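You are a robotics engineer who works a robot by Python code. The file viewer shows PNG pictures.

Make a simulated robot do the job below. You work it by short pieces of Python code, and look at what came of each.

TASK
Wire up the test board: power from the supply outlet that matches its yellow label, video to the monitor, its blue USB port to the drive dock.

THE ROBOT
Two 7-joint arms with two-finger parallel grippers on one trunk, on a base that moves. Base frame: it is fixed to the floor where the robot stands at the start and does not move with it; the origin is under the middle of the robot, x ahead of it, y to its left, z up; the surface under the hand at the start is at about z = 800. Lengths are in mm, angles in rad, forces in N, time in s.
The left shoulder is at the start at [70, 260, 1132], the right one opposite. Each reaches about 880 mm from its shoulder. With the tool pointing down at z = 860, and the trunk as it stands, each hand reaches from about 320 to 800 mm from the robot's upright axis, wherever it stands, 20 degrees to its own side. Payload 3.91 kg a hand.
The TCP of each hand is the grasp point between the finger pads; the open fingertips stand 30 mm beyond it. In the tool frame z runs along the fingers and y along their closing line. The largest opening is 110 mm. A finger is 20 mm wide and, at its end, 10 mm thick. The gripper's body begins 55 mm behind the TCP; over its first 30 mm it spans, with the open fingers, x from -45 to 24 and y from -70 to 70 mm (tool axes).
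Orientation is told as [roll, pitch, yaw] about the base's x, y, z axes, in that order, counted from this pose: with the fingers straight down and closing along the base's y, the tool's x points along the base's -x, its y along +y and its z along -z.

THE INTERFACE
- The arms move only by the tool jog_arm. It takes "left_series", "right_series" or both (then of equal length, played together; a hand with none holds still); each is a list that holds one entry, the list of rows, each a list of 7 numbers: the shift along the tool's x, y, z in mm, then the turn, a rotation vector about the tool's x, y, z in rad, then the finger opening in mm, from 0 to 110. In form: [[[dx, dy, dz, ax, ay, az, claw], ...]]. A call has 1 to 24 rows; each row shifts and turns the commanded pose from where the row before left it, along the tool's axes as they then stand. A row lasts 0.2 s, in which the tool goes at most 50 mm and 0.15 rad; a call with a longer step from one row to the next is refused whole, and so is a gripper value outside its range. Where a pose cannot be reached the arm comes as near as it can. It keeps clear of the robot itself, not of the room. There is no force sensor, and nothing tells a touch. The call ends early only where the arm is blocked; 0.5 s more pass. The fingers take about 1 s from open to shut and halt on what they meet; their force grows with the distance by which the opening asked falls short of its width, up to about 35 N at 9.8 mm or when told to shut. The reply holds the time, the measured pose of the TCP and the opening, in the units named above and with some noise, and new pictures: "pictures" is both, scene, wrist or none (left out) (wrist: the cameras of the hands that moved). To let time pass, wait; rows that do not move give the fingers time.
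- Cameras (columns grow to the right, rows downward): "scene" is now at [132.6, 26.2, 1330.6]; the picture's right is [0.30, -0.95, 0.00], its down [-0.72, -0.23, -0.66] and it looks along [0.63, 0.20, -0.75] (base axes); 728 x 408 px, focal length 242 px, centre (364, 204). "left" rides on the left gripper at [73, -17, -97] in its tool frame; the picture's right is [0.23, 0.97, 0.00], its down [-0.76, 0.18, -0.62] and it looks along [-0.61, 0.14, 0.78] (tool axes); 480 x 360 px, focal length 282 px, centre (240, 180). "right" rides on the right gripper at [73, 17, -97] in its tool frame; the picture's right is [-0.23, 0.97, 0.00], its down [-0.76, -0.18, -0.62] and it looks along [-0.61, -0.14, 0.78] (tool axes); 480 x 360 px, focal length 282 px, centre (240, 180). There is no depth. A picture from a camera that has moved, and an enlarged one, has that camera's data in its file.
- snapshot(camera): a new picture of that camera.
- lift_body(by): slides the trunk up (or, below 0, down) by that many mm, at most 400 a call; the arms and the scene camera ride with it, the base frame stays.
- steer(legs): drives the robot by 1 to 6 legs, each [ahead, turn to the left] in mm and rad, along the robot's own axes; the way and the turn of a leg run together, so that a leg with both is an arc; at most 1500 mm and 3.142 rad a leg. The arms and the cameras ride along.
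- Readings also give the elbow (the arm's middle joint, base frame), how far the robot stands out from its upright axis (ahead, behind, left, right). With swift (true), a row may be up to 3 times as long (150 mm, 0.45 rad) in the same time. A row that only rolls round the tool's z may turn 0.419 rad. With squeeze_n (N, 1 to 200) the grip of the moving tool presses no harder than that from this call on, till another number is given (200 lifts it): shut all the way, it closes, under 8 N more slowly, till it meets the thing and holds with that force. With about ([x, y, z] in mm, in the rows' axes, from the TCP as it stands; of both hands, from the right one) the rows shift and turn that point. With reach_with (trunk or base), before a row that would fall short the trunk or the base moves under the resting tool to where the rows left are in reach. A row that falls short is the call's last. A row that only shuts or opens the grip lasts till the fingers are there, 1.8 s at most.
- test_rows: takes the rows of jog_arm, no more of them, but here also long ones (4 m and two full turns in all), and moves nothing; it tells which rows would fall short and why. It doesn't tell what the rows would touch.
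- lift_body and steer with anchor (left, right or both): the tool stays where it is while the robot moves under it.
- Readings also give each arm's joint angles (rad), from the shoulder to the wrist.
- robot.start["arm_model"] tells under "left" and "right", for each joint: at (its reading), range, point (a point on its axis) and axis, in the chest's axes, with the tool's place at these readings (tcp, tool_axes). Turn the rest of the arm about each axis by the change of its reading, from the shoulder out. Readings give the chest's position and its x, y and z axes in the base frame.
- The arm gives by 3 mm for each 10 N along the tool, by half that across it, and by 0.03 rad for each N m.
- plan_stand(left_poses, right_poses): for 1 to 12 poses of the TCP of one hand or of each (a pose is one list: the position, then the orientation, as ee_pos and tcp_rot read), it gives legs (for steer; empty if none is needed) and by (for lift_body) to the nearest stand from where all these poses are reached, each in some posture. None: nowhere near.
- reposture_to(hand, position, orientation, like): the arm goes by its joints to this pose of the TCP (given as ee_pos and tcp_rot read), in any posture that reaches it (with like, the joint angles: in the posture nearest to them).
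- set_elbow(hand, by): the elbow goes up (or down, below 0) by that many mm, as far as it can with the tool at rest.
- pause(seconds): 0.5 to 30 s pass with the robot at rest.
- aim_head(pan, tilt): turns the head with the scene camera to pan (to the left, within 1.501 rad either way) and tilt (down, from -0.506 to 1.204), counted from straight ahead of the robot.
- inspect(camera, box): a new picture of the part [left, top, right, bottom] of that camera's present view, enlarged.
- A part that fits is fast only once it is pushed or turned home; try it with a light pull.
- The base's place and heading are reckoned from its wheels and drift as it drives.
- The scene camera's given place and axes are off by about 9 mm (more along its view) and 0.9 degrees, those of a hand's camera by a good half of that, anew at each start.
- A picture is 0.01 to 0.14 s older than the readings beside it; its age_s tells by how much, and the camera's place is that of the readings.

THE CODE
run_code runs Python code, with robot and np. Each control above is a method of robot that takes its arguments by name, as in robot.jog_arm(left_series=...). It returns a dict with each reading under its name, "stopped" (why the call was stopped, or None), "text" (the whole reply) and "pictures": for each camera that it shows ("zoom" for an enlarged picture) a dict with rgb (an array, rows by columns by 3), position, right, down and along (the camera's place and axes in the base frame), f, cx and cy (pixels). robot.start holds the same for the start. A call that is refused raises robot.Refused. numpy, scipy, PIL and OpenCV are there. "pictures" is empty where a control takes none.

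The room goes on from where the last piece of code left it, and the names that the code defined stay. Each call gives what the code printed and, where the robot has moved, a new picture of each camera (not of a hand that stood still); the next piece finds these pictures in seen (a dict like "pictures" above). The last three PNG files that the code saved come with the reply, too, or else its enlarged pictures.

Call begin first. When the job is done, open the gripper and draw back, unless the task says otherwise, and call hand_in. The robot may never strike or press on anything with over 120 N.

Request:
begin()

```text
The code runs in /workdir/runs/start0.
t: 0.0
left_ee_pos: [570.6, 274.6, 1117.2]
left_tcp_rot: [0.001, 0.0, 0.001]
left_opening: 110.2
left_joint angles: [2.323, 0.386, -2.183, 1.377, -1.459, 0.723, 2.384]
left_elbow: [341.9, 378.5, 1366.7]
right_ee_pos: [361.3, -137.1, 1179.0]
right_tcp_rot: [0.001, 0.0, 0.0]
right_opening: 110.1
right_joint angles: [2.457, 0.405, -1.564, 2.07, -1.459, 0.885, -2.991]
right_elbow: [298.6, -382.3, 1410.7]
trunk travel left (down, up): [-642.0, 298.0]
robot x, y, heading: [-0.7, -4.6, -0.005]
stands out: [624.0, 284.0, 463.0, 439.0]
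chest position: [1.1, -0.4, 1132.7]
chest axes: [[1.0, 0.0, -0.0002], [0.0, 1.0, 0.0], [0.0002, 0.0, 1.0]]
head pan, tilt: [0.307, 0.853]
at 0 s; pictures: scene, right, left
```

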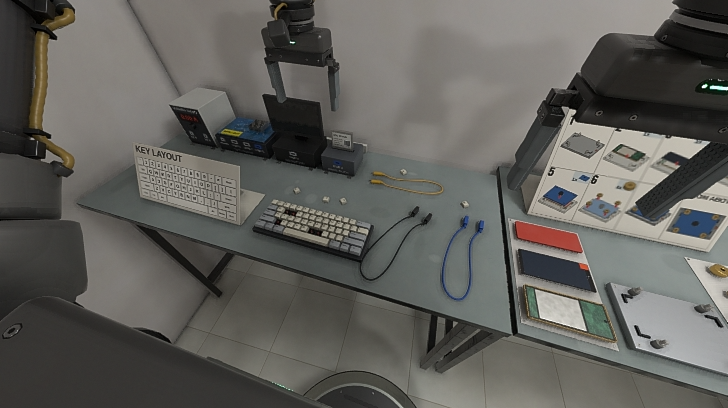

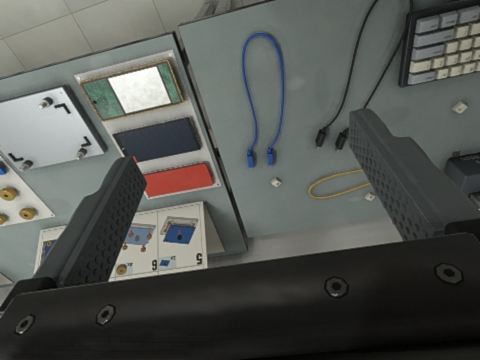

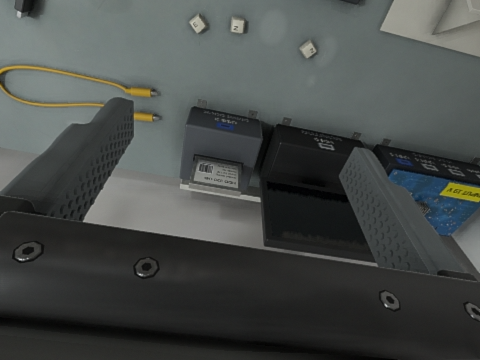

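```python
print(robot.start.keys())
print(robot.start['arm_model'])
from PIL import Image
def save(p,name):
    Image.fromarray(np.array(p['rgb']).astype(np.uint8)).save(name)
r=robot.inspect(camera='scene',box=[160,80,280,170]); save(r['pictures']['zoom'],'a.png'); print(r['text']); 
r=robot.inspect(camera='scene',box=[255,100,375,190]); save(r['pictures']['zoom'],'b.png')
r=robot.inspect(camera='scene',box=[340,150,520,310]); save(r['pictures']['zoom'],'c.png')
print({k:(v if k!='rgb' else v.shape) for k,v in r['pictures']['zoom'].items()})
```

```text
dict_keys(['stopped', 'text', 't', 'left_ee_pos', 'left_tcp_rot', 'left_opening', 'left_joint angles', 'left_elbow', 'right_ee_pos', 'right_tcp_rot', 'right_opening', 'right_joint angles', 'right_elbow', 'trunk travel left (down, up)', 'robot x, y, heading', 'stands out', 'chest position', 'chest axes', 'head pan, tilt', 'pictures', 'arm_model'])
{'left': {'at': [2.32268, 0.38624, -2.18288, 1.37672, -1.45997, 0.72239, 2.38325], 'range': [[-1.15192, 2.96706], [-0.40143, 2.56563], [-2.56563, 2.56563], [0.03491, 2.51327], [-1.46608, 1.46608], [-2.00713, 2.00713], [-3.00197, 3.00197]], 'point': [[69.8, 187.8, 0.1], [69.8, 260.1, 0.1], [146.6, 302.9, 71.9], [344.9, 379.1, 233.1], [532.8, 239.3, 234.4], [570.0, 274.6, 176.2], [570.0, 274.6, 121.2]], 'axis': [[0.0, -1.0, 0.0], [-0.6832, 0.0, 0.7302], [-0.6765, -0.3767, -0.6329], [0.4012, 0.5322, -0.7455], [-0.5446, -0.5159, -0.6613], [-0.6877, 0.726, -0.0001], [-0.0002, 0.0, 1.0]], 'slides': [False, False, False, False, False, False, False], 'tcp': [570.0, 274.6, -13.8], 'tool_axes': [[-1.0, 0.0, -0.0002], [0.0, 1.0, 0.0], [0.0002, 0.0, -1.0]]}, 'right': {'at': [2.45742, 0.40492, -1.56382, 2.07048, -1.45997, 0.88453, -2.99132], 'range': [[-1.15192, 2.96706], [-0.40143, 2.56563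], [-2.56563, 2.56563], [0.03491, 2.51327], [-1.46608, 1.46608], [-2.00713, 2.00713], [-3.00197, 3.00197]], 'point': [[69.8, -187.8, 0.1], [69.8, -260.2, 0.1], [135.7, -304.9, 80.9], [297.1, -380.8, 279.2], [301.6, -146.8, 287.1], [360.9, -137.8, 238.0], [360.9, -137.8, 183.0]], 'axis': [[0.0, -1.0, 0.0], [0.7751, 0.0, -0.6319], [0.5808, -0.394, 0.7124], [-0.7768, -0.0064, 0.6297], [0.6265, 0.0946, 0.7737], [-0.15, 0.9887, 0.0006], [0.0, 0.0006, -1.0]], 'slides': [False, False, False, False, False, False, False], 'tcp': [360.9, -137.7, 48.0], 'tool_axes': [[-1.0, -0.0003, 0.0], [-0.0003, 1.0, 0.0006], [0.0, 0.0006, -1.0]]}}
4.53 times; it has an f, cx and cy of its own
{'position': array([ 132.6,   26.2, 1330.6]), 'right': array([ 0.302 , -0.9533,  0.    ]), 'down': array([-0.7186, -0.2276, -0.6571]), 'along': array([ 0.6265,  0.1985, -0.7538]), 'f': 615.8, 'cx': 195.7, 'cy': 137.7, 'age_s': 0.044, 'rgb': (408, 728, 3)}
at 0 s; pictures: a.png, b.png, c.png
```

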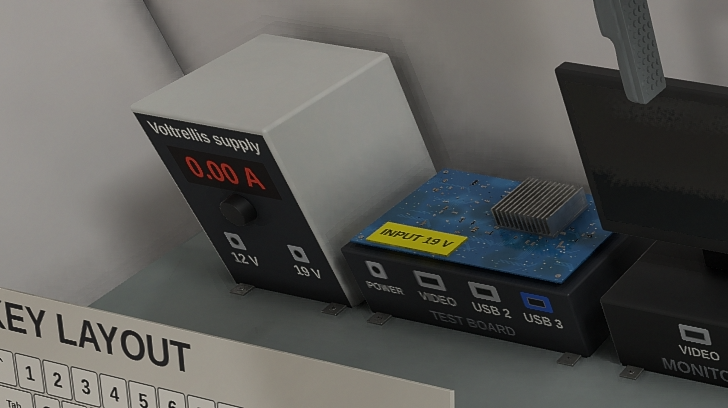

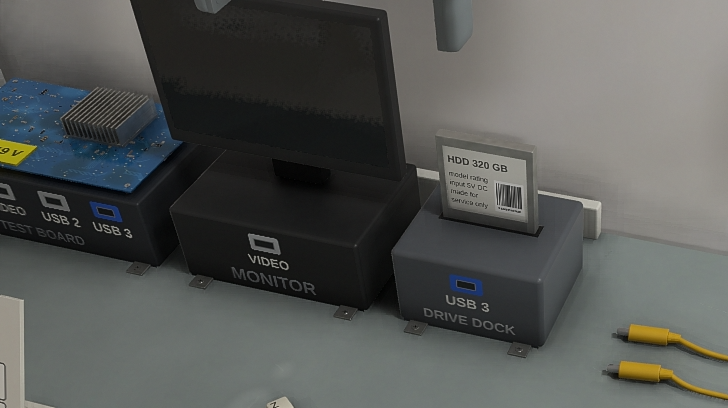

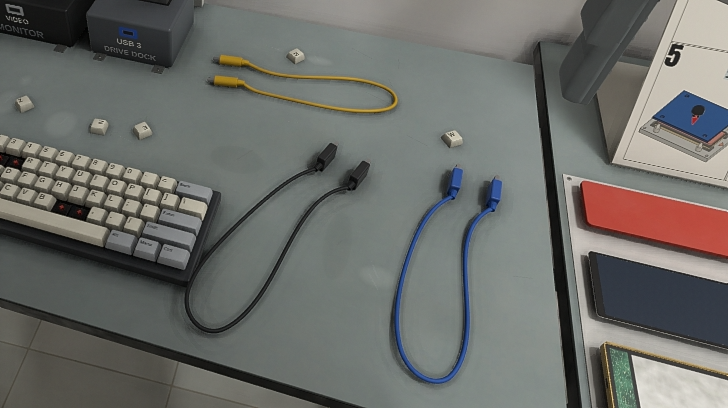

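```python
from scipy.spatial.transform import Rotation as Rot
import cv2, time
np.set_printoptions(precision=3,suppress=True,linewidth=150)
def ray(p,u,v):
    d=np.array(p['along'])+np.array(p['right'])*(u-p['cx'])/p['f']+np.array(p['down'])*(v-p['cy'])/p['f']
    return np.array(p['position'],float),d/np.linalg.norm(d)
def onz(p,u,v,z=800):
    o,d=ray(p,u,v); return o+d*(z-o[2])/d[2]
def proj(p,X):
    q=np.array(X,float)-p['position']; z=q@p['along']
    return np.array([p['cx']+p['f']*(q@p['right'])/z,p['cy']+p['f']*(q@p['down'])/z])
def tri(obs):
    A=np.zeros((3,3));b=np.zeros(3)
    for p,u,v in obs:
        o,d=ray(p,u,v);M=np.eye(3)-np.outer(d,d);A+=M;b+=M@o
    X=np.linalg.solve(A,b)
    return X,[proj(p,X)-np.array([u,v]) for p,u,v in obs]
S0=robot.start['pictures']['scene'];L0=robot.start['pictures']['left'];R0=robot.start['pictures']['right']
for n,(u,v) in dict(y1=(378,173),y2=(377,182),yloop=(443,188),k1=(414,211),k2=(427,218),kloop=(368,280),b1=(466,222),b2=(481,226),bloop=(456,299),
  dockR=(353,176),dockL=(323,171),monR=(312,167),monL=(275,158),boardR=(266,158),boardL=(222,148),supR=(213,147),supL=(192,142),
  cap1=(297,190),cap2=(326,199),cap3=(343,200),cap4=(403,172),cap5=(465,204),kbTL=(272,201),kbTR=(373,227),kbBR=(360,261),kbBL=(252,231),
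  signL=(141,197),signR=(241,225),signR2=(265,195),deskFL=(77,203),deskFR=(512,334),deskBR=(498,168)).items():
    print(n,onz(S0,u,v))
r=robot.inspect(camera='left',box=[100,70,280,205]); save(r['pictures']['zoom'],'a.png'); 
r=robot.inspect(camera='right',box=[230,110,370,215]); save(r['pictures']['zoom'],'b.png')
r=robot.inspect(camera='scene',box=[380,190,500,258]); save(r['pictures']['zoom'],'c.png')
```

```text
y1 [716.143 162.884 800.   ]
y2 [674.118 154.593 800.   ]
yloop [709.991 -47.209 800.   ]
k1 [591.353  22.446 800.   ]
k2 [577.255 -16.268 800.   ]
kloop [356.508  87.56  800.   ]
b1 [ 595.595 -119.937  800.   ]
b2 [ 593.872 -159.053  800.   ]
bloop [ 373.12  -107.038  800.   ]
dockR [677.644 236.298 800.   ]
dockL [670.721 338.997 800.   ]
monR [678.183 382.548 800.   ]
monL [682.986 526.865 800.   ]
boardR [673.487 556.851 800.   ]
boardL [675.665 742.404 800.   ]
supR [670.796 777.98  800.   ]
supL [672.987 874.907 800.   ]
cap1 [565.834 379.216 800.   ]
cap2 [558.3   279.397 800.   ]
cap3 [569.799 229.869 800.   ]
cap4 [745.773  85.655 800.   ]
cap5 [ 662.498 -114.713  800.   ]
kbTL [502.905 427.894 800.   ]
kbTR [502.623 118.035 800.   ]
kbBR [396.408 119.939 800.   ]
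kbBL [393.07  420.761 800.   ]
signL [398.685 809.996 800.   ]
signR [400.995 460.815 800.   ]
signR2 [517.815 461.103 800.   ]
deskFL [323.749 967.439 800.   ]
deskFR [ 336.094 -217.29   800.   ]
deskBR [ 861.69  -213.698  800.   ]
at 0 s; pictures: a.png, b.png, c.png
```

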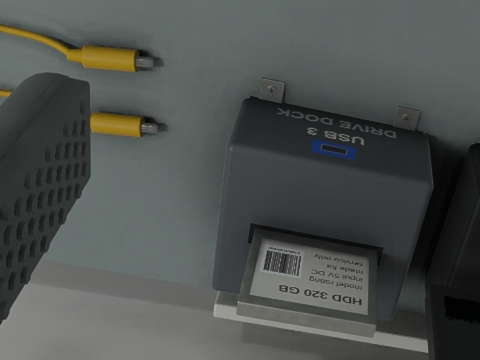

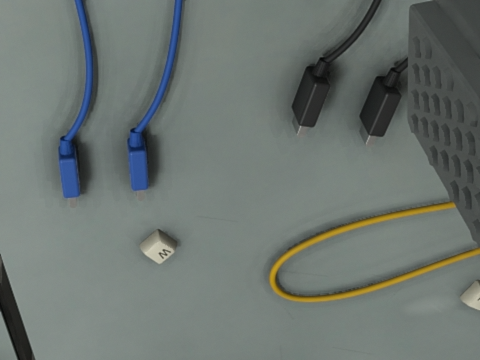

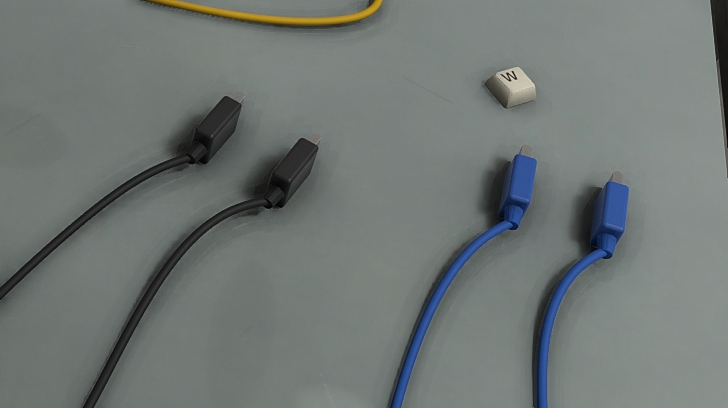

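```python
D0=np.diag([-1.,1,-1])
def rpy2R(r): return Rot.from_euler('xyz',r).as_matrix()@D0
def R2rpy(R): return Rot.from_matrix(R@D0).as_euler('xyz')
ST=dict(robot.start)
GRIP={'left':110.,'right':110.}
def upd(r):
    for k,v in r.items():
        if k not in('pictures','text'): ST[k]=v
    return r
def pose(h): return np.array(ST[h+'_ee_pos'],float),rpy2R(ST[h+'_tcp_rot'])
def mkrows(p0,R0_,p1,R1,g,step=40,astep=0.12,n=None):
    rv=Rot.from_matrix(R0_.T@R1).as_rotvec()
    if n is None: n=max(1,int(np.ceil(max(np.linalg.norm(p1-p0)/step,np.linalg.norm(rv)/astep))))
    rows=[];R=R0_.copy();dR=Rot.from_rotvec(rv/n).as_matrix()
    for i in range(n):
        rows.append([*(R.T@(p1-p0)/n),*(rv/n),g]);R=R@dR
    return [[float(x) for x in r] for r in rows]
def nsteps(p0,R0_,p1,R1,step,astep):
    rv=Rot.from_matrix(R0_.T@R1).as_rotvec()
    return max(1,int(np.ceil(max(np.linalg.norm(p1-p0)/step,np.linalg.norm(rv)/astep))))
def show(h):
    print(h,np.array(ST[h+'_ee_pos']),np.array(ST[h+'_tcp_rot']),'open',ST[h+'_opening'],'q',np.array(ST[h+'_joint angles']))
def play(rowsd,**kw):
    n=len(next(iter(rowsd.values())));r=None
    for i in range(0,n,24):
        a={h+'_series':[rows[i:i+24]] for h,rows in rowsd.items()}
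        r=upd(robot.jog_arm(**a,**kw))
        if r['stopped']:
            print('STOPPED',r['stopped']);break
    return r
def move(h,p=None,rpy=None,R=None,g=None,step=40,astep=0.12,quiet=False,**kw):
    p0,R0_=pose(h)
    p1=p0 if p is None else np.array(p,float)
    R1=R if R is not None else (R0_ if rpy is None else rpy2R(rpy))
    if g is not None: GRIP[h]=float(g)
    r=play({h:mkrows(p0,R0_,p1,R1,GRIP[h],step,astep)},**kw)
    if not quiet: show(h)
    return r
def rel(h,d,step=40,quiet=False,**kw):
    p0,R0_=pose(h)
    r=play({h:mkrows(p0,R0_,p0+np.array(d,float),R0_,GRIP[h],step)},**kw)
    if not quiet: show(h)
    return r
def grip(h,g,**kw):
    GRIP[h]=float(g)
    r=play({h:[[0,0,0,0,0,0,float(g)]]},**kw);show(h);return r
def test(h,p,rpy=None,R=None):
    p0,R0_=pose(h);R1=R if R is not None else rpy2R(rpy)
    r=robot.test_rows(**{h+'_series':[mkrows(p0,R0_,np.array(p,float),R1,GRIP[h],80,0.24)]});print(r['text']);return r
def zoom(cam,box,name=None):
    r=robot.inspect(camera=cam,box=[int(round(b)) for b in box]);p=r['pictures']['zoom']
    if name: save(p,name)
    return p
def snap(cam,name=None):
    r=robot.snapshot(camera=cam);p=r['pictures'][cam]
    if name: save(p,name)
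    return p
test('right',[590,-110,900],[0,0,0])
r=move('right',[560,-120,1050],[0,0,0])
r=move('right',[590,-140,890],[0,0,0])
print(r['text'])
```

```text
right hand would fall short: row 4, 5 (row 4: joint 3, 7 at its end (1 is at the shoulder); short by 35.0 mm and 0.0 rad; another posture of the arm reaches the last pose; with reach_with the robot looks for a place from which the rows are in reach)
right [ 504.3 -121.4 1083.2] [-0.002 -0.001 -0.01 ] open 110.1 q [ 2.59   0.037 -2.56   1.789 -0.485  0.833 -3.007]
right [ 510.2 -121.8 1072.3] [-0.002 -0.003 -0.008] open 110.1 q [ 2.566  0.033 -2.564  1.789 -0.483  0.806 -3.009]
t: 2.3
left_ee_pos: [570.7, 274.7, 1117.1]
left_tcp_rot: [0.001, 0.0, 0.001]
left_opening: 110.2
left_joint angles: [2.323, 0.386, -2.183, 1.375, -1.461, 0.724, 2.381]
left_elbow: [341.9, 378.5, 1366.7]
right_ee_pos: [510.2, -121.8, 1072.3]
right_tcp_rot: [-0.002, -0.003, -0.008]
right_opening: 110.1
right_joint angles: [2.566, 0.033, -2.564, 1.789, -0.483, 0.806, -3.009]
right_elbow: [296.9, -253.8, 1433.8]
right hand out of reach, approached as far as the arm can: row 1 (row 1: joint 3, 7 at its end (1 is at the shoulder); short by 24.0 mm and 0.0 rad)
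right joints allow a turn about the tool's z of: [6.283, 0.0]
trunk travel left (down, up): [-642.0, 298.0]
robot x, y, heading: [-0.7, -4.6, -0.005]
stands out: [625.0, 284.0, 463.0, 330.0]
chest position: [1.0, -0.4, 1132.2]
chest axes: [[1.0, 0.0, 0.0], [0.0, 1.0, -0.0001], [0.0, 0.0001, 1.0]]
head pan, tilt: [0.307, 0.853]
at 2 s; pictures: scene, right
```

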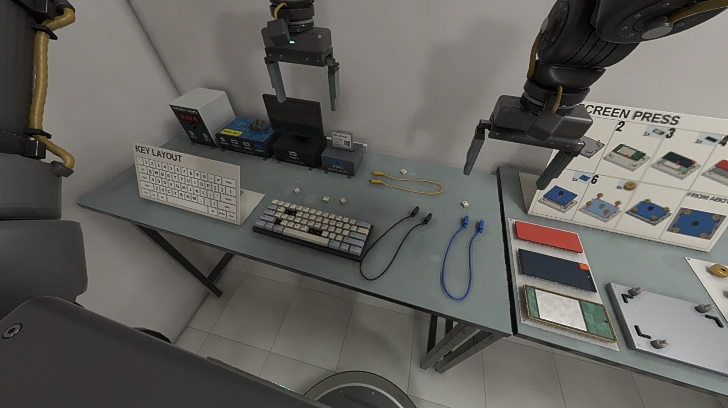

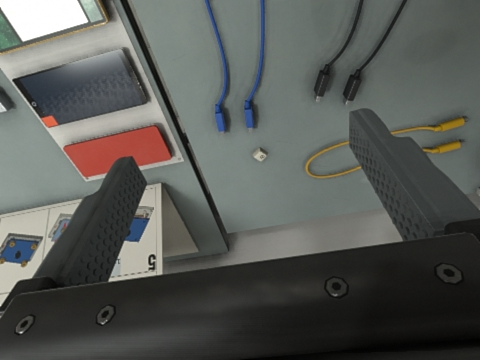

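```python
from scipy.optimize import least_squares
AM=robot.start['arm_model']
def fk_chest(h,q,full=False):
    m=AM[h];R=np.eye(3);t=np.zeros(3);pts=[];axs=[]
    for i in range(7):
        a=np.array(m['axis'][i]);a=a/np.linalg.norm(a);c=np.array(m['point'][i])
        pts.append(R@c+t);axs.append(R@a)
        th=q[i]-m['at'][i]
        K=np.array([[0,-a[2],a[1]],[a[2],0,-a[0]],[-a[1],a[0],0]])
        Ri=np.eye(3)+np.sin(th)*K+(1-np.cos(th))*K@K
        t=R@(c-Ri@c)+t;R=R@Ri
    p=R@np.array(m['tcp'])+t;Rt=R@np.array(m['tool_axes']).T
    return (p,Rt,np.array(pts),np.array(axs)) if full else (p,Rt)
def chest(): return np.array(ST['chest position'],float),np.array(ST['chest axes'],float).T
def fk(h,q,ch=None):
    c,C=ch or chest();p,R=fk_chest(h,q);return c+C@p,C@R
for h in('left','right'):
    p,R=fk(h,ST[h+'_joint angles']);print(p,R2rpy(R),ST[h+'_ee_pos'])
def ik(h,p,R,q0,ch=None,wmid=0.02,it=60):
    c,C=ch or chest();pc=C.T@(np.array(p)-c);Rc=C.T@R
    rg=np.array(AM[h]['range']);mid=rg.mean(1);half=(rg[:,1]-rg[:,0])/2
    q=np.clip(np.array(q0,float),rg[:,0],rg[:,1])
    for k in range(it):
        pp,RR,pts,axs=fk_chest(h,q,True)
        e=np.r_[(pc-pp)/300,Rot.from_matrix(Rc@RR.T).as_rotvec()]
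        J=np.vstack([np.cross(axs,pp-pts).T/300,axs.T])
        Jp=J.T@np.linalg.inv(J@J.T+1e-4*np.eye(6))
        u=(q-mid)/half
        dq=Jp@e+(np.eye(7)-Jp@J)@(-wmid*10*u**5)*(k<it-6)
        s=np.abs(dq).max()
        if s>0.3:dq*=0.3/s
        q=np.clip(q+dq,rg[:,0],rg[:,1])
    pp,RR,pts,axs=fk_chest(h,q,True)
    err=np.linalg.norm(pc-pp)+300*np.linalg.norm(Rot.from_matrix(Rc@RR.T).as_rotvec())
    return q,err,np.minimum(q-rg[:,0],rg[:,1]-q).min(),c+C@pts[3]
def iks(h,p,R,ch=None,n=30,pr=True):
    rg=np.array(AM[h]['range']);rng=np.random.default_rng(0);out=[]
    for i in range(n):
        q,e,m,el=ik(h,p,R,rng.uniform(rg[:,0],rg[:,1]),ch)
        if e<1 and not any(np.abs(q-o[0]).max()<0.4 for o in out): out.append((q,m,el))
    out.sort(key=lambda o:-o[1])
    if pr:
        for o in out: print(o[0],'margin %.2f'%o[1],'elbow',o[2].round())
    return out
t=time.time()
o=iks('right',[590,-140,890],rpy2R([0,0,0]));print(time.time()-t)
o=iks('right',[590,-140,860],rpy2R([0,-0.6,0]));print(time.time()-t)
o=iks('left',[590,260,860],rpy2R([0,0,0]));print(time.time()-t)
o=iks('left',[640,260,860],rpy2R([0,-0.6,0]));print(time.time()-t)
print(rpy2R([0,-0.6,0]))
```

```text
[ 570.987  274.224 1118.792] [-0.001  0.    -0.   ] [570.7, 274.7, 1117.1]
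[ 510.24  -121.397 1072.82 ] [-0.    -0.002 -0.008] [510.2, -121.8, 1072.3]
[ 1.795  0.229 -1.932  1.39  -1.305  0.27   2.729] margin 0.16 elbow [ 439. -318. 1205.]
0.9649851322174072
[ 0.635  0.201 -0.757  1.92   0.632 -1.861  0.151] margin 0.15 elbow [ 312. -315.  844.]
1.6718621253967285
[ 1.753  0.483 -1.961  1.453 -1.287  0.195  2.537] margin 0.18 elbow [ 416.  410. 1184.]
2.849139928817749
[ 1.508  0.674 -1.624  1.734 -1.153 -0.574  2.52 ] margin 0.31 elbow [ 385.  472. 1111.]
[ 0.588  0.149 -0.324  1.781  0.745 -1.775 -0.405] margin 0.23 elbow [304. 306. 836.]
3.6558520793914795
[[-0.825  0.     0.565]
 [ 0.     1.     0.   ]
 [-0.565  0.    -0.825]]
at 2 s; pictures: none, as the robot has not moved
```

```python
print(onz(S0,527,214),onz(S0,700,247))
r=move('right',[460,-120,1100],[0,0,0])
for P in ([480,-120,1050],[500,-120,1000]):
    o=iks('right',P,rpy2R([0,0,0]))
```

```text
[ 676.495 -282.477  800.   ] [ 692.402 -685.709  800.   ]
right [ 461.4 -122.2 1097.7] [ 0.002 -0.008  0.   ] open 110.1 q [ 2.615  0.155 -2.358  1.925 -0.691  0.782 -3.002]
at 3 s; pictures: scene, right
```

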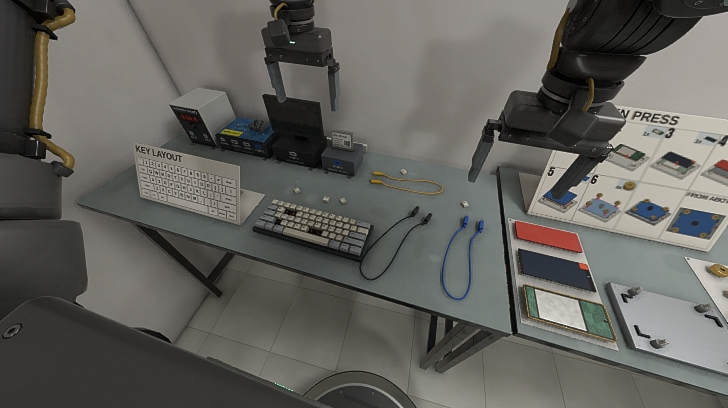

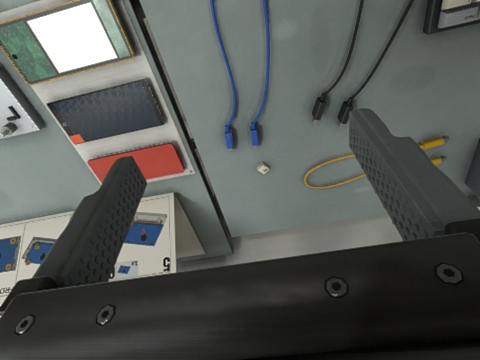

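```python
def ik(h,p,R,q0,ch=None,w=0.02,nfev=60):
    c,C=ch or chest();pc=C.T@(np.array(p)-c);Rc=C.T@R
    rg=np.array(AM[h]['range']);mid=rg.mean(1);half=(rg[:,1]-rg[:,0])/2
    cache={}
    def F(q):
        k=q.tobytes()
        if k not in cache: cache[k]=fk_chest(h,q,True)
        return cache[k]
    def res(q):
        pp,RR,pts,axs=F(q)
        return np.r_[(pp-pc)/300,Rot.from_matrix(RR@Rc.T).as_rotvec(),w*((q-mid)/half)**5]
    def jac(q):
        pp,RR,pts,axs=F(q)
        return np.vstack([np.cross(axs,pp-pts).T/300,axs.T,np.diag(w*5*((q-mid)/half)**4/half)])
    q=least_squares(res,np.clip(q0,rg[:,0]+1e-3,rg[:,1]-1e-3),jac,bounds=(rg[:,0],rg[:,1]),max_nfev=nfev,xtol=1e-5,ftol=1e-6).x
    pp,RR,pts,axs=fk_chest(h,q,True)
    err=np.linalg.norm(pc-pp)+300*np.linalg.norm(Rot.from_matrix(Rc@RR.T).as_rotvec())
    return q,err,np.minimum(q-rg[:,0],rg[:,1]-q).min(),c+C@pts[3]
def iks(h,p,R,ch=None,n=20,pr=True):
    rg=np.array(AM[h]['range']);rng=np.random.default_rng(0);out=[]
    for i in range(n):
        q,e,m,el=ik(h,p,R,rng.uniform(rg[:,0],rg[:,1]),ch)
        if e<4 and not any(np.abs(q-o[0]).max()<0.4 for o in out): out.append((q,m,el))
    out.sort(key=lambda o:-o[1])
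    if pr:
        for o in out: print('  ',o[0],'margin %.2f'%o[1],'elbow',o[2].round())
    return out
for dz in (0,150,280):
  ch=(np.array([0,0,1132.+dz]),np.eye(3))
  for P,pit in (([500,-120,1000],0),([590,-140,830],0),([590,-140,830],-0.6),([500,-140,1000],-0.6)):
    print(dz,P,pit);o=iks('right',P,rpy2R([0,pit,0]),ch)
```

```text
0 [500, -120, 1000] 0
   [ 2.413  0.073 -2.484  1.878 -0.574  0.594 -3.002] margin 0.00 elbow [ 340. -269. 1398.]
0 [590, -140, 830] 0
   [ 1.706  0.213 -1.998  1.357 -1.207  0.212  2.725] margin 0.26 elbow [ 444. -313. 1170.]
0 [590, -140, 830] -0.6
   [ 0.494  0.109 -0.534  1.898  0.217 -1.755  0.329] margin 0.25 elbow [ 272. -286.  812.]
   [ 1.56   0.368 -1.815  1.825 -1.244 -0.666  2.985] margin 0.02 elbow [ 433. -368. 1121.]
   [ 1.97   0.048 -2.566  1.884 -0.63  -0.461 -3.002] margin 0.00 elbow [ 429. -261. 1255.]
0 [500, -140, 1000] -0.6
   [ 2.26   0.251 -2.095  2.291 -1.125 -0.254 -2.753] margin 0.22 elbow [ 368. -328. 1358.]
150 [500, -120, 1000] 0
   [ 2.088  0.027 -2.547  1.857 -0.545  0.276 -3.002] margin 0.00 elbow [ 412. -253. 1447.]
150 [590, -140, 830] 0
   [ 1.344  0.16  -1.867  1.032 -1.172 -0.027  2.471] margin 0.29 elbow [ 436. -291. 1188.]
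   [ 0.56  -0.1   -0.316  1.236  0.362 -1.812 -0.032] margin 0.19 elbow [ 294. -213.  980.]
150 [590, -140, 830] -0.6
   [ 0.592  0.342 -0.834  1.576 -0.724 -1.233  1.56 ] margin 0.74 elbow [ 290. -365.  992.]
150 [500, -140, 1000] -0.6
   [ 1.864  0.177 -2.212  2.206 -1.162 -0.647 -2.72 ] margin 0.28 elbow [ 436. -302. 1373.]
   [ 0.421  0.207 -0.643  2.22   0.148 -1.955  0.532] margin 0.05 elbow [ 245. -320.  951.]
280 [500, -120, 1000] 0
   [ 1.43   0.26  -1.888  1.585 -1.218 -0.14   2.891] margin 0.11 elbow [ 438. -329. 1350.]
280 [590, -140, 830] 0
   [ 0.749 -0.01  -0.452  0.537 -0.747 -1.128  1.045] margin 0.39 elbow [ 348. -243. 1154.]
   [ 1.086 -0.111 -2.145  0.349 -0.92   0.254  2.261] margin 0.29 elbow [ 392. -193. 1223.]
   [ 1.057 -0.26   1.945  0.28   0.925  0.292 -1.786] margin 0.14 elbow [ 389. -191. 1219.]
280 [590, -140, 830] -0.6
   [ 0.575  0.295 -1.145  1.192 -0.158 -0.906  1.288] margin 0.70 elbow [ 282. -343. 1108.]
   [ 0.321  0.087 -0.609  1.192  0.145 -0.909  0.494] margin 0.49 elbow [ 213. -275. 1061.]
280 [500, -140, 1000] -0.6
   [ 0.279  0.322 -0.766  1.996  0.108 -1.545  0.71 ] margin 0.46 elbow [ 192. -360. 1067.]
   [ 1.545  0.179 -2.304  1.962 -0.987 -0.878 -2.96 ] margin 0.04 elbow [ 446. -305. 1382.]
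at 3 s; pictures: none, as the robot has not moved
```

```python
r=upd(robot.lift_body(by=230));print(r['text'])
o=iks('right',[500,-120,1060],rpy2R([0,-0.6,0]))
o=iks('left',[500,260,1060],rpy2R([0,-0.6,0]))
```

```text
t: 6.4
left_ee_pos: [570.3, 275.0, 1346.8]
left_tcp_rot: [0.001, 0.0, 0.001]
left_opening: 110.2
left_joint angles: [2.323, 0.387, -2.182, 1.377, -1.461, 0.721, 2.382]
left_elbow: [345.8, 380.5, 1593.8]
right_ee_pos: [461.5, -120.8, 1325.9]
right_tcp_rot: [0.0, -0.001, -0.001]
right_opening: 110.1
right_joint angles: [2.609, 0.157, -2.349, 1.923, -0.703, 0.785, -3.005]
right_elbow: [276.8, -298.9, 1675.2]
trunk travel left (down, up): [-872.0, 68.0]
robot x, y, heading: [-0.7, -4.6, -0.005]
stands out: [625.0, 284.0, 463.0, 370.0]
chest position: [0.4, 0.6, 1361.5]
chest axes: [[1.0, 0.0, -0.0006], [0.0, 1.0, -0.0001], [0.0006, 0.0001, 1.0]]
head pan, tilt: [0.307, 0.853]
   [ 1.817  0.112 -2.222  2.152 -1.163 -0.665 -2.694] margin 0.30 elbow [ 442. -277. 1436.]
   [ 0.418  0.208 -0.708  2.173  0.111 -1.901  0.627] margin 0.11 elbow [ 244. -318. 1029.]
   [ 0.23   0.243 -0.29   2.265  0.401 -1.86  -0.026] margin 0.15 elbow [ 183.  343. 1009.]
at 6 s; pictures: scene, right, left
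```

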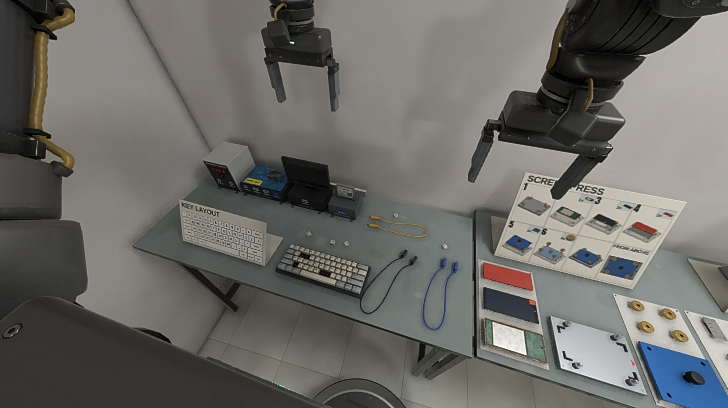

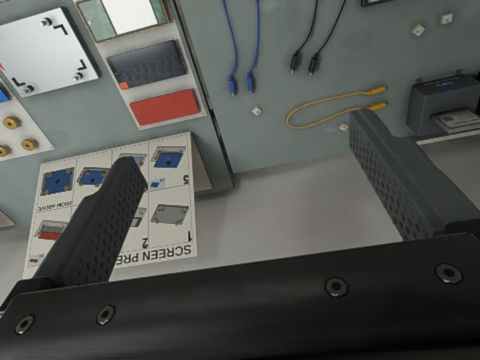

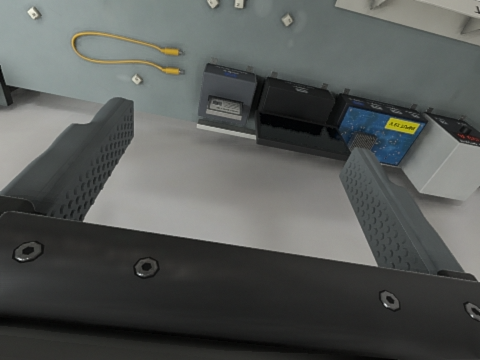

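```python
S1=seen['scene'];L1=seen['left'];R1=seen['right']
try:
    r=upd(robot.reposture_to(hand='right',position=[520,-130,1100],orientation=[0,-0.8,0],like=[0.42,0.25,-0.7,2.1,0.1,-1.7,0.6]));print(r['text'])
except robot.Refused as e: print('ref',e)
try:
    r=upd(robot.reposture_to(hand='left',position=[520,280,1100],orientation=[0,-0.8,0],like=[0.23,0.25,-0.3,2.2,0.3,-1.7,0.0]));print(r['text'])
except robot.Refused as e: print('ref',e)
```

```text
t: 11.4
left_ee_pos: [570.3, 275.2, 1348.5]
left_tcp_rot: [0.001, 0.0, 0.001]
left_opening: 110.2
left_joint angles: [2.323, 0.386, -2.182, 1.377, -1.461, 0.723, 2.382]
left_elbow: [344.0, 377.1, 1596.8]
right_ee_pos: [520.2, -129.5, 1099.2]
right_tcp_rot: [0.002, -0.8, 0.0]
right_opening: 110.1
right_joint angles: [0.689, 0.435, -1.096, 2.229, 0.408, -1.808, 0.745]
right_elbow: [308.2, -391.9, 1097.0]
trunk travel left (down, up): [-872.0, 68.0]
robot x, y, heading: [-0.7, -4.6, -0.005]
stands out: [625.0, 284.0, 463.0, 468.0]
chest position: [-0.9, 1.2, 1362.1]
chest axes: [[1.0, 0.0, -0.0002], [0.0, 1.0, 0.0], [0.0002, 0.0, 1.0]]
head pan, tilt: [0.307, 0.853]
t: 16.4
left_ee_pos: [520.1, 281.0, 1100.3]
left_tcp_rot: [0.004, -0.798, 0.0]
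left_opening: 110.2
left_joint angles: [0.476, 0.62, -0.826, 2.311, 1.127, -1.724, -0.145]
left_elbow: [235.1, 459.9, 1084.8]
right_ee_pos: [520.3, -129.4, 1099.1]
right_tcp_rot: [0.0, -0.8, 0.002]
right_opening: 110.1
right_joint angles: [0.696, 0.438, -1.108, 2.229, 0.419, -1.806, 0.744]
right_elbow: [309.6, -395.1, 1099.7]
trunk travel left (down, up): [-872.0, 68.0]
robot x, y, heading: [-0.7, -4.6, -0.005]
stands out: [549.0, 284.0, 541.0, 469.0]
chest position: [-0.8, 1.3, 1362.3]
chest axes: [[1.0, 0.0, -0.0003], [0.0, 1.0, -0.0001], [0.0003, 0.0001, 1.0]]
head pan, tilt: [0.307, 0.853]
at 16 s; pictures: scene, right, left
```

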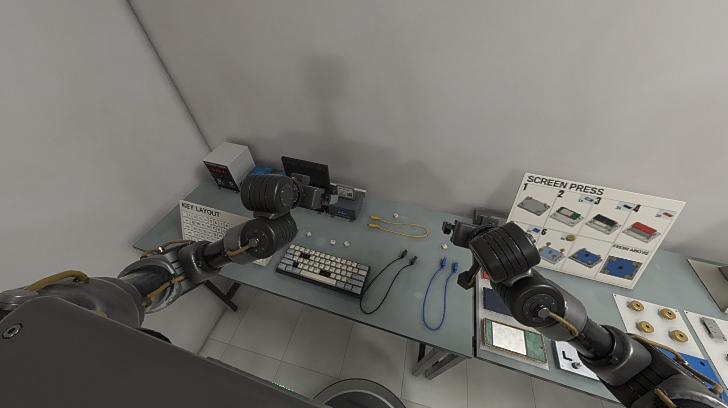

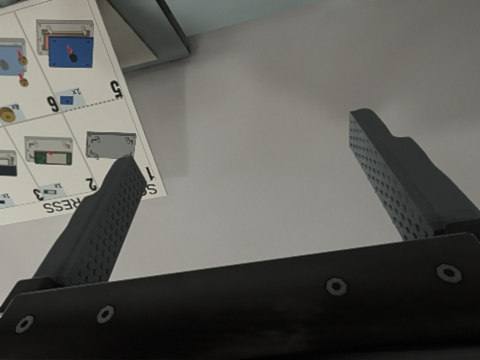

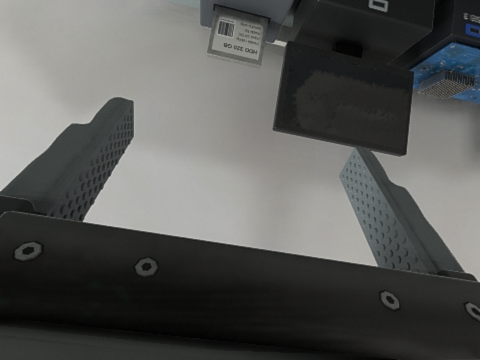

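```python
r=move('right',[560,-130,960],[0,-0.4,0])
r=move('right',[570,-130,890],[0,-0.25,0])
r=move('left',[570,290,920],[0,-0.4,0])
pR=snap('right');pL=snap('left')
for X in ([595,-120,808],[594,-159,808]): print(proj(pR,X))
print(proj(pL,[675,285,835]))
```

```text
right [ 561.6 -130.3  958.4] [-0.001 -0.397  0.002] open 110.1 q [ 0.415  0.084 -0.635  1.721  0.593 -1.71   0.045]
right [ 570.9 -131.1  891.2] [ 0.003 -0.253 -0.007] open 110.1 q [ 0.391 -0.052 -0.454  1.45   0.538 -1.6   -0.075]
left [569.2 287.2 920.2] [-0.005 -0.4   -0.004] open 110.2 q [ 0.349  0.003 -0.131  1.621  1.068 -1.574 -0.939]
[254.661  98.785]
[198.735 110.159]
[221.989 148.03 ]
at 20 s; pictures: scene, right, left
```

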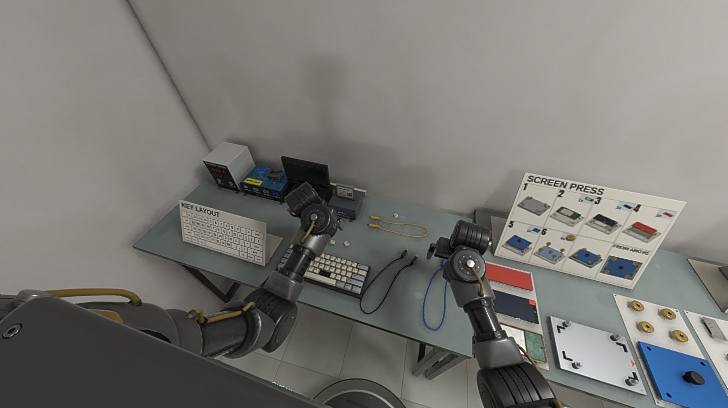

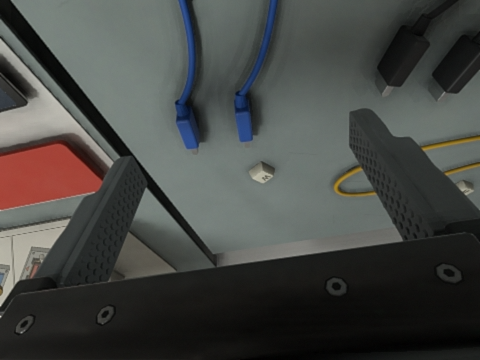

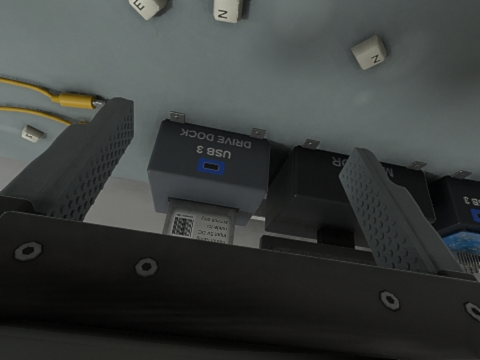

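```python
zA=zoom('right',[160,80,280,170],'a.png');zB=zoom('right',[360,10,480,100],'b.png');zC=zoom('left',[170,135,250,195],'c.png')
```

```text
at 20 s; pictures: a.png, b.png, c.png
```

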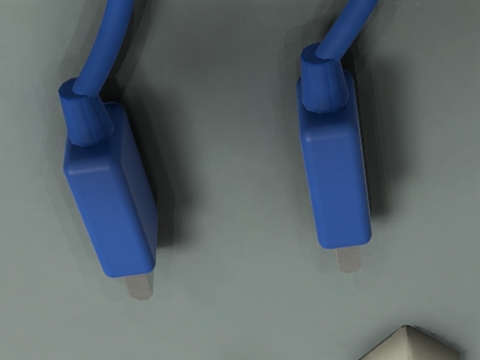

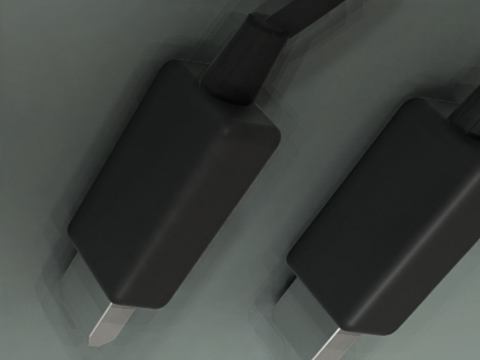

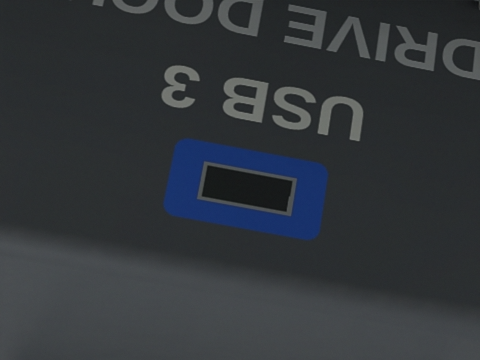

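```python
OBS={}
OBS['dock0']=zC
r=move('left',[610,300,885],[0,-0.85,0])
pL=snap('left')
def zat(cam,X,half=40,name=None,p=None,flip=False):
    p=p or snap(cam)
    u,v=proj(p,X);H,W=p['rgb'].shape[:2]
    hw=half;hh=half*H/W
    u=np.clip(u,hw,W-hw);v=np.clip(v,hh,H-hh)
    z=zoom(cam,[u-hw,v-hh,u+hw,v+hh],name)
    return z
z=zat('left',[677,278,836],40,'a.png');OBS['dock1']=z
z=zat('left',[680,450,836],40,'b.png');OBS['mon1']=z
```

```text
left [612.  300.7 886.7] [-0.001 -0.852  0.004] open 110.2 q [ 0.168 -0.058  0.223  1.573 -0.152 -0.888 -0.089]
at 22 s; pictures: scene, left, a.png, b.png
```

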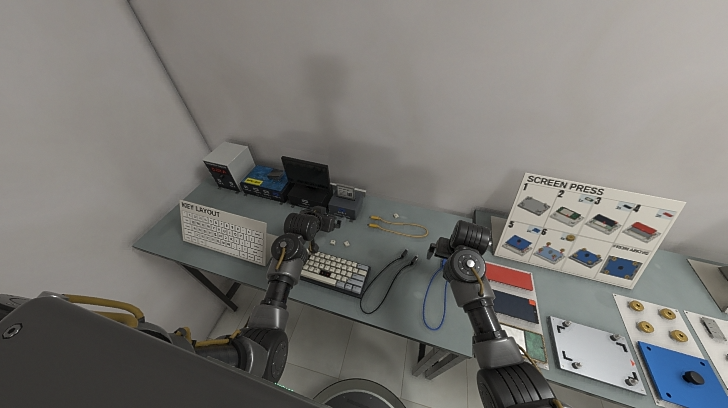

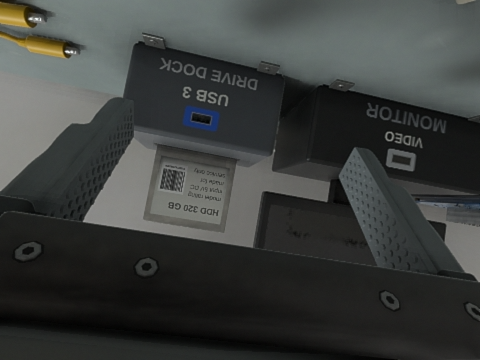

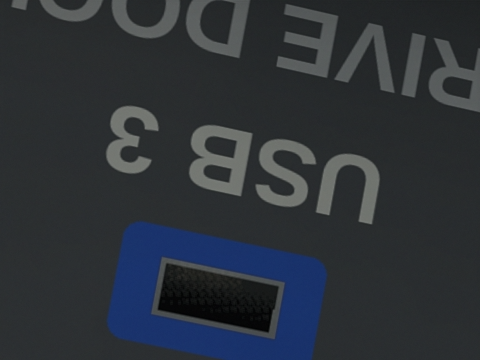

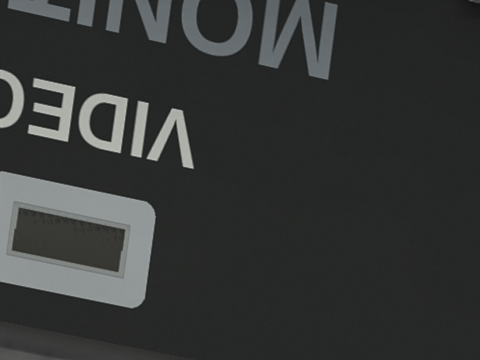

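```python
def crop(p,box,name,s=4,flip=False,gain=1.0,gamma=1.0):
    a=np.array(p['rgb']).astype(float)[box[1]:box[3],box[0]:box[2]]
    a=np.clip(255*(a/255)**gamma*gain,0,255).astype(np.uint8)
    a=cv2.resize(a,None,fx=s,fy=s,interpolation=cv2.INTER_CUBIC)
    if flip:a=a[::-1,::-1]
    Image.fromarray(a).save(name)
z=zoom('left',[180,103,220,133]);print(z['f']);crop(z,[0,0,480,360],'a.png',2,True,1,0.6)
z=zoom('left',[382,145,422,175]);crop(z,[0,0,480,360],'b.png',2,True,1,0.6)
z=zoom('left',[10,20,90,80]);crop(z,[0,0,480,360],'c.png',2,True,1,0.8)
```

```text
3384.8
at 22 s; pictures: a.png, b.png, c.png
```

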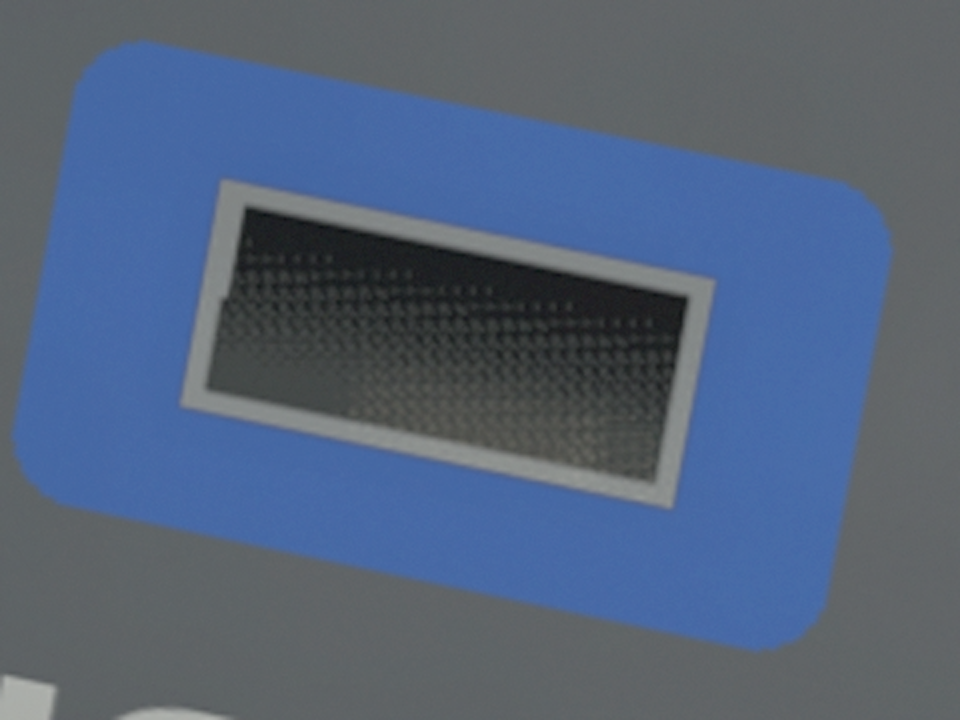

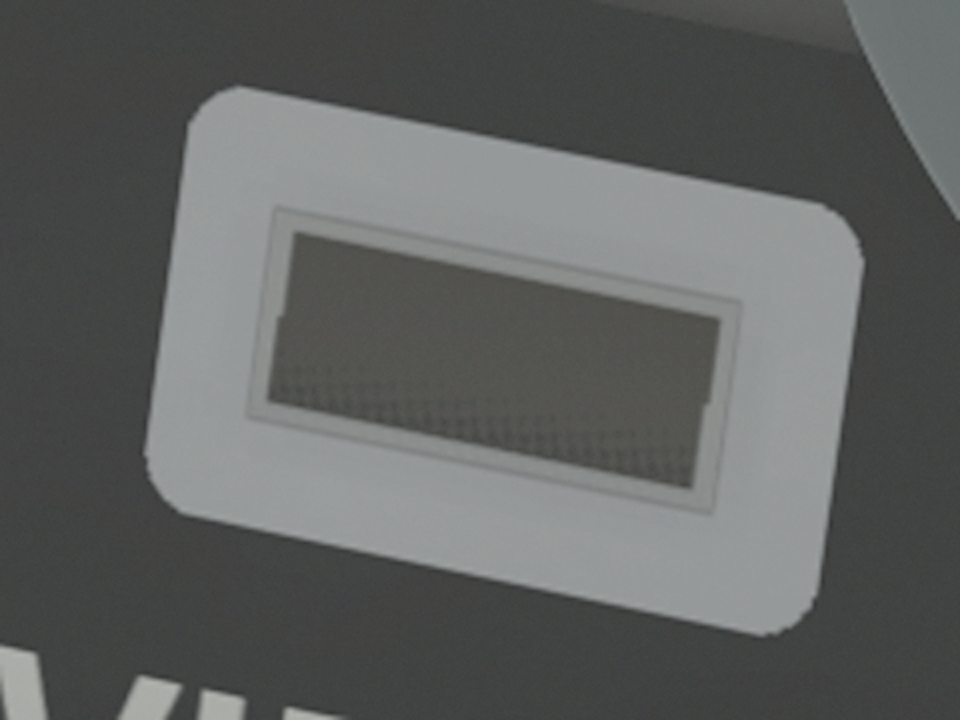

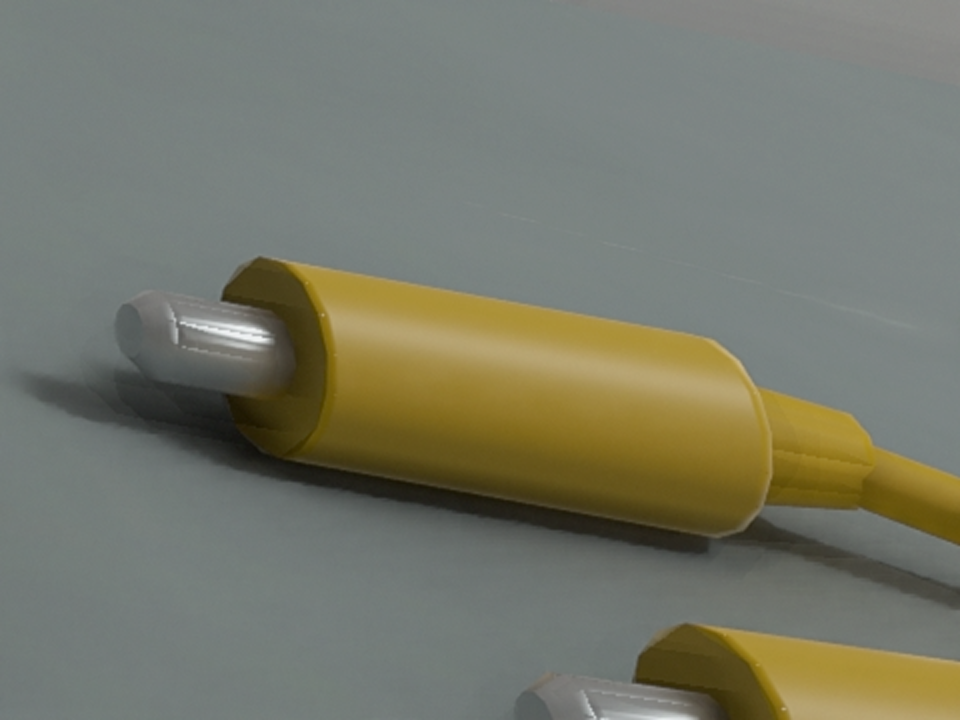

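```python
t=time.time()
for i in range(4):
    r=robot.snapshot(camera='left');p=r['pictures']['left'];print(p['position'],p['along']*1000,p['right']*1000, list(r.keys()) if i==0 else '')
print(time.time()-t)
for i in range(5):
    r=upd(robot.pause(seconds=0.5));show('left')
print(r['text'])
```

```text
[491.6 283.7 895.8] [987.9 142.5 -61.7] [-151.1  973.5 -171.4] ['stopped', 'text', 'taken', 'pictures']
[491.6 283.7 895.8] [987.9 142.5 -61.7] [-151.1  973.5 -171.4] 
[491.6 283.7 895.8] [987.9 142.5 -61.7] [-151.1  973.5 -171.4] 
[491.6 283.7 895.8] [987.9 142.5 -61.7] [-151.1  973.5 -171.4] 
1.1625144481658936
left [611.6 300.6 886.7] [-0.003 -0.853  0.006] open 110.2 q [ 0.166 -0.058  0.225  1.574 -0.152 -0.887 -0.087]
left [611.7 300.7 886.4] [-0.003 -0.853  0.006] open 110.2 q [ 0.168 -0.058  0.225  1.573 -0.152 -0.887 -0.089]
left [611.8 300.7 886.5] [-0.003 -0.853  0.006] open 110.2 q [ 0.168 -0.058  0.225  1.573 -0.152 -0.887 -0.089]
left [611.8 300.7 886.5] [-0.003 -0.853  0.006] open 110.2 q [ 0.168 -0.058  0.225  1.573 -0.152 -0.887 -0.089]
left [611.7 300.7 886.5] [-0.003 -0.853  0.006] open 110.2 q [ 0.168 -0.058  0.225  1.573 -0.152 -0.887 -0.089]
t: 25.0
left_ee_pos: [611.7, 300.7, 886.5]
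left_tcp_rot: [-0.003, -0.853, 0.006]
left_opening: 110.2
left_joint angles: [0.168, -0.058, 0.225, 1.573, -0.152, -0.887, -0.089]
left_elbow: [162.7, 245.1, 993.0]
right_ee_pos: [571.1, -131.3, 891.2]
right_tcp_rot: [0.0, -0.252, -0.004]
right_opening: 110.1
right_joint angles: [0.393, -0.051, -0.456, 1.45, 0.536, -1.602, -0.075]
right_elbow: [244.6, -229.6, 1020.2]
trunk travel left (down, up): [-872.0, 68.0]
robot x, y, heading: [-0.7, -4.6, -0.005]
stands out: [640.0, 284.0, 371.0, 323.0]
chest position: [0.6, 1.1, 1362.3]
chest axes: [[1.0, 0.0, -0.0001], [0.0, 1.0, -0.0001], [0.0001, 0.0001, 1.0]]
head pan, tilt: [0.307, 0.853]
at 25 s; pictures: scene
```

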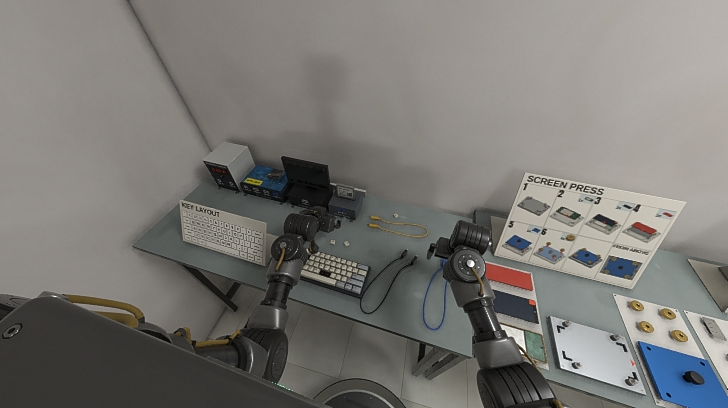

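```python
for n,a,b in (('signTR',(241,165),(267,222)),('signTL',(134,144),(179,199)),('signBR',(241,225),(265,267)),('monTL',(262,94),(281,156)),('monTR',(320,102),(329,164)),
   ('supTFR',(197,110),(227,164)),('supTFL',(169,104),(203,159)),('rsignTL',(573,103),(525,172))):
    X,e=tri([(S0,*a),(S1,*b)]);print(n,X,np.abs(e).max())
r=move('left',[520,300,1000],[0,0.0,0])
pL=snap('left');CAP0=pL
z=zat('left',[565,300,805],120,'a.png',pL);CAPZ0=z
z=zoom('scene',[170,190,290,275],'b.png')
```

```text
signTR [480.146 455.819 946.13 ] 1.083002602847472
signTL [486.189 825.534 925.128] 0.7197788885460739
signBR [389.362 449.448 816.694] 1.4972864391940846
monTL [ 728.933  536.33  1002.196] 0.36620798636431573
monTR [743.454 352.494 998.253] 0.204905515958842
supTFR [690.482 781.879 932.646] 0.2867874006772695
supTFL [679.742 882.057 942.74 ] 0.18540108466535798
rsignTL [ 847.165 -290.9   1042.99 ] 0.9995664483653854
left [520.3 300.8 996.5] [ 0.002 -0.002 -0.003] open 110.2 q [ 1.391  0.693 -1.634  1.651 -1.405 -0.155  2.519]
at 30 s; pictures: scene, left, a.png, b.png
```

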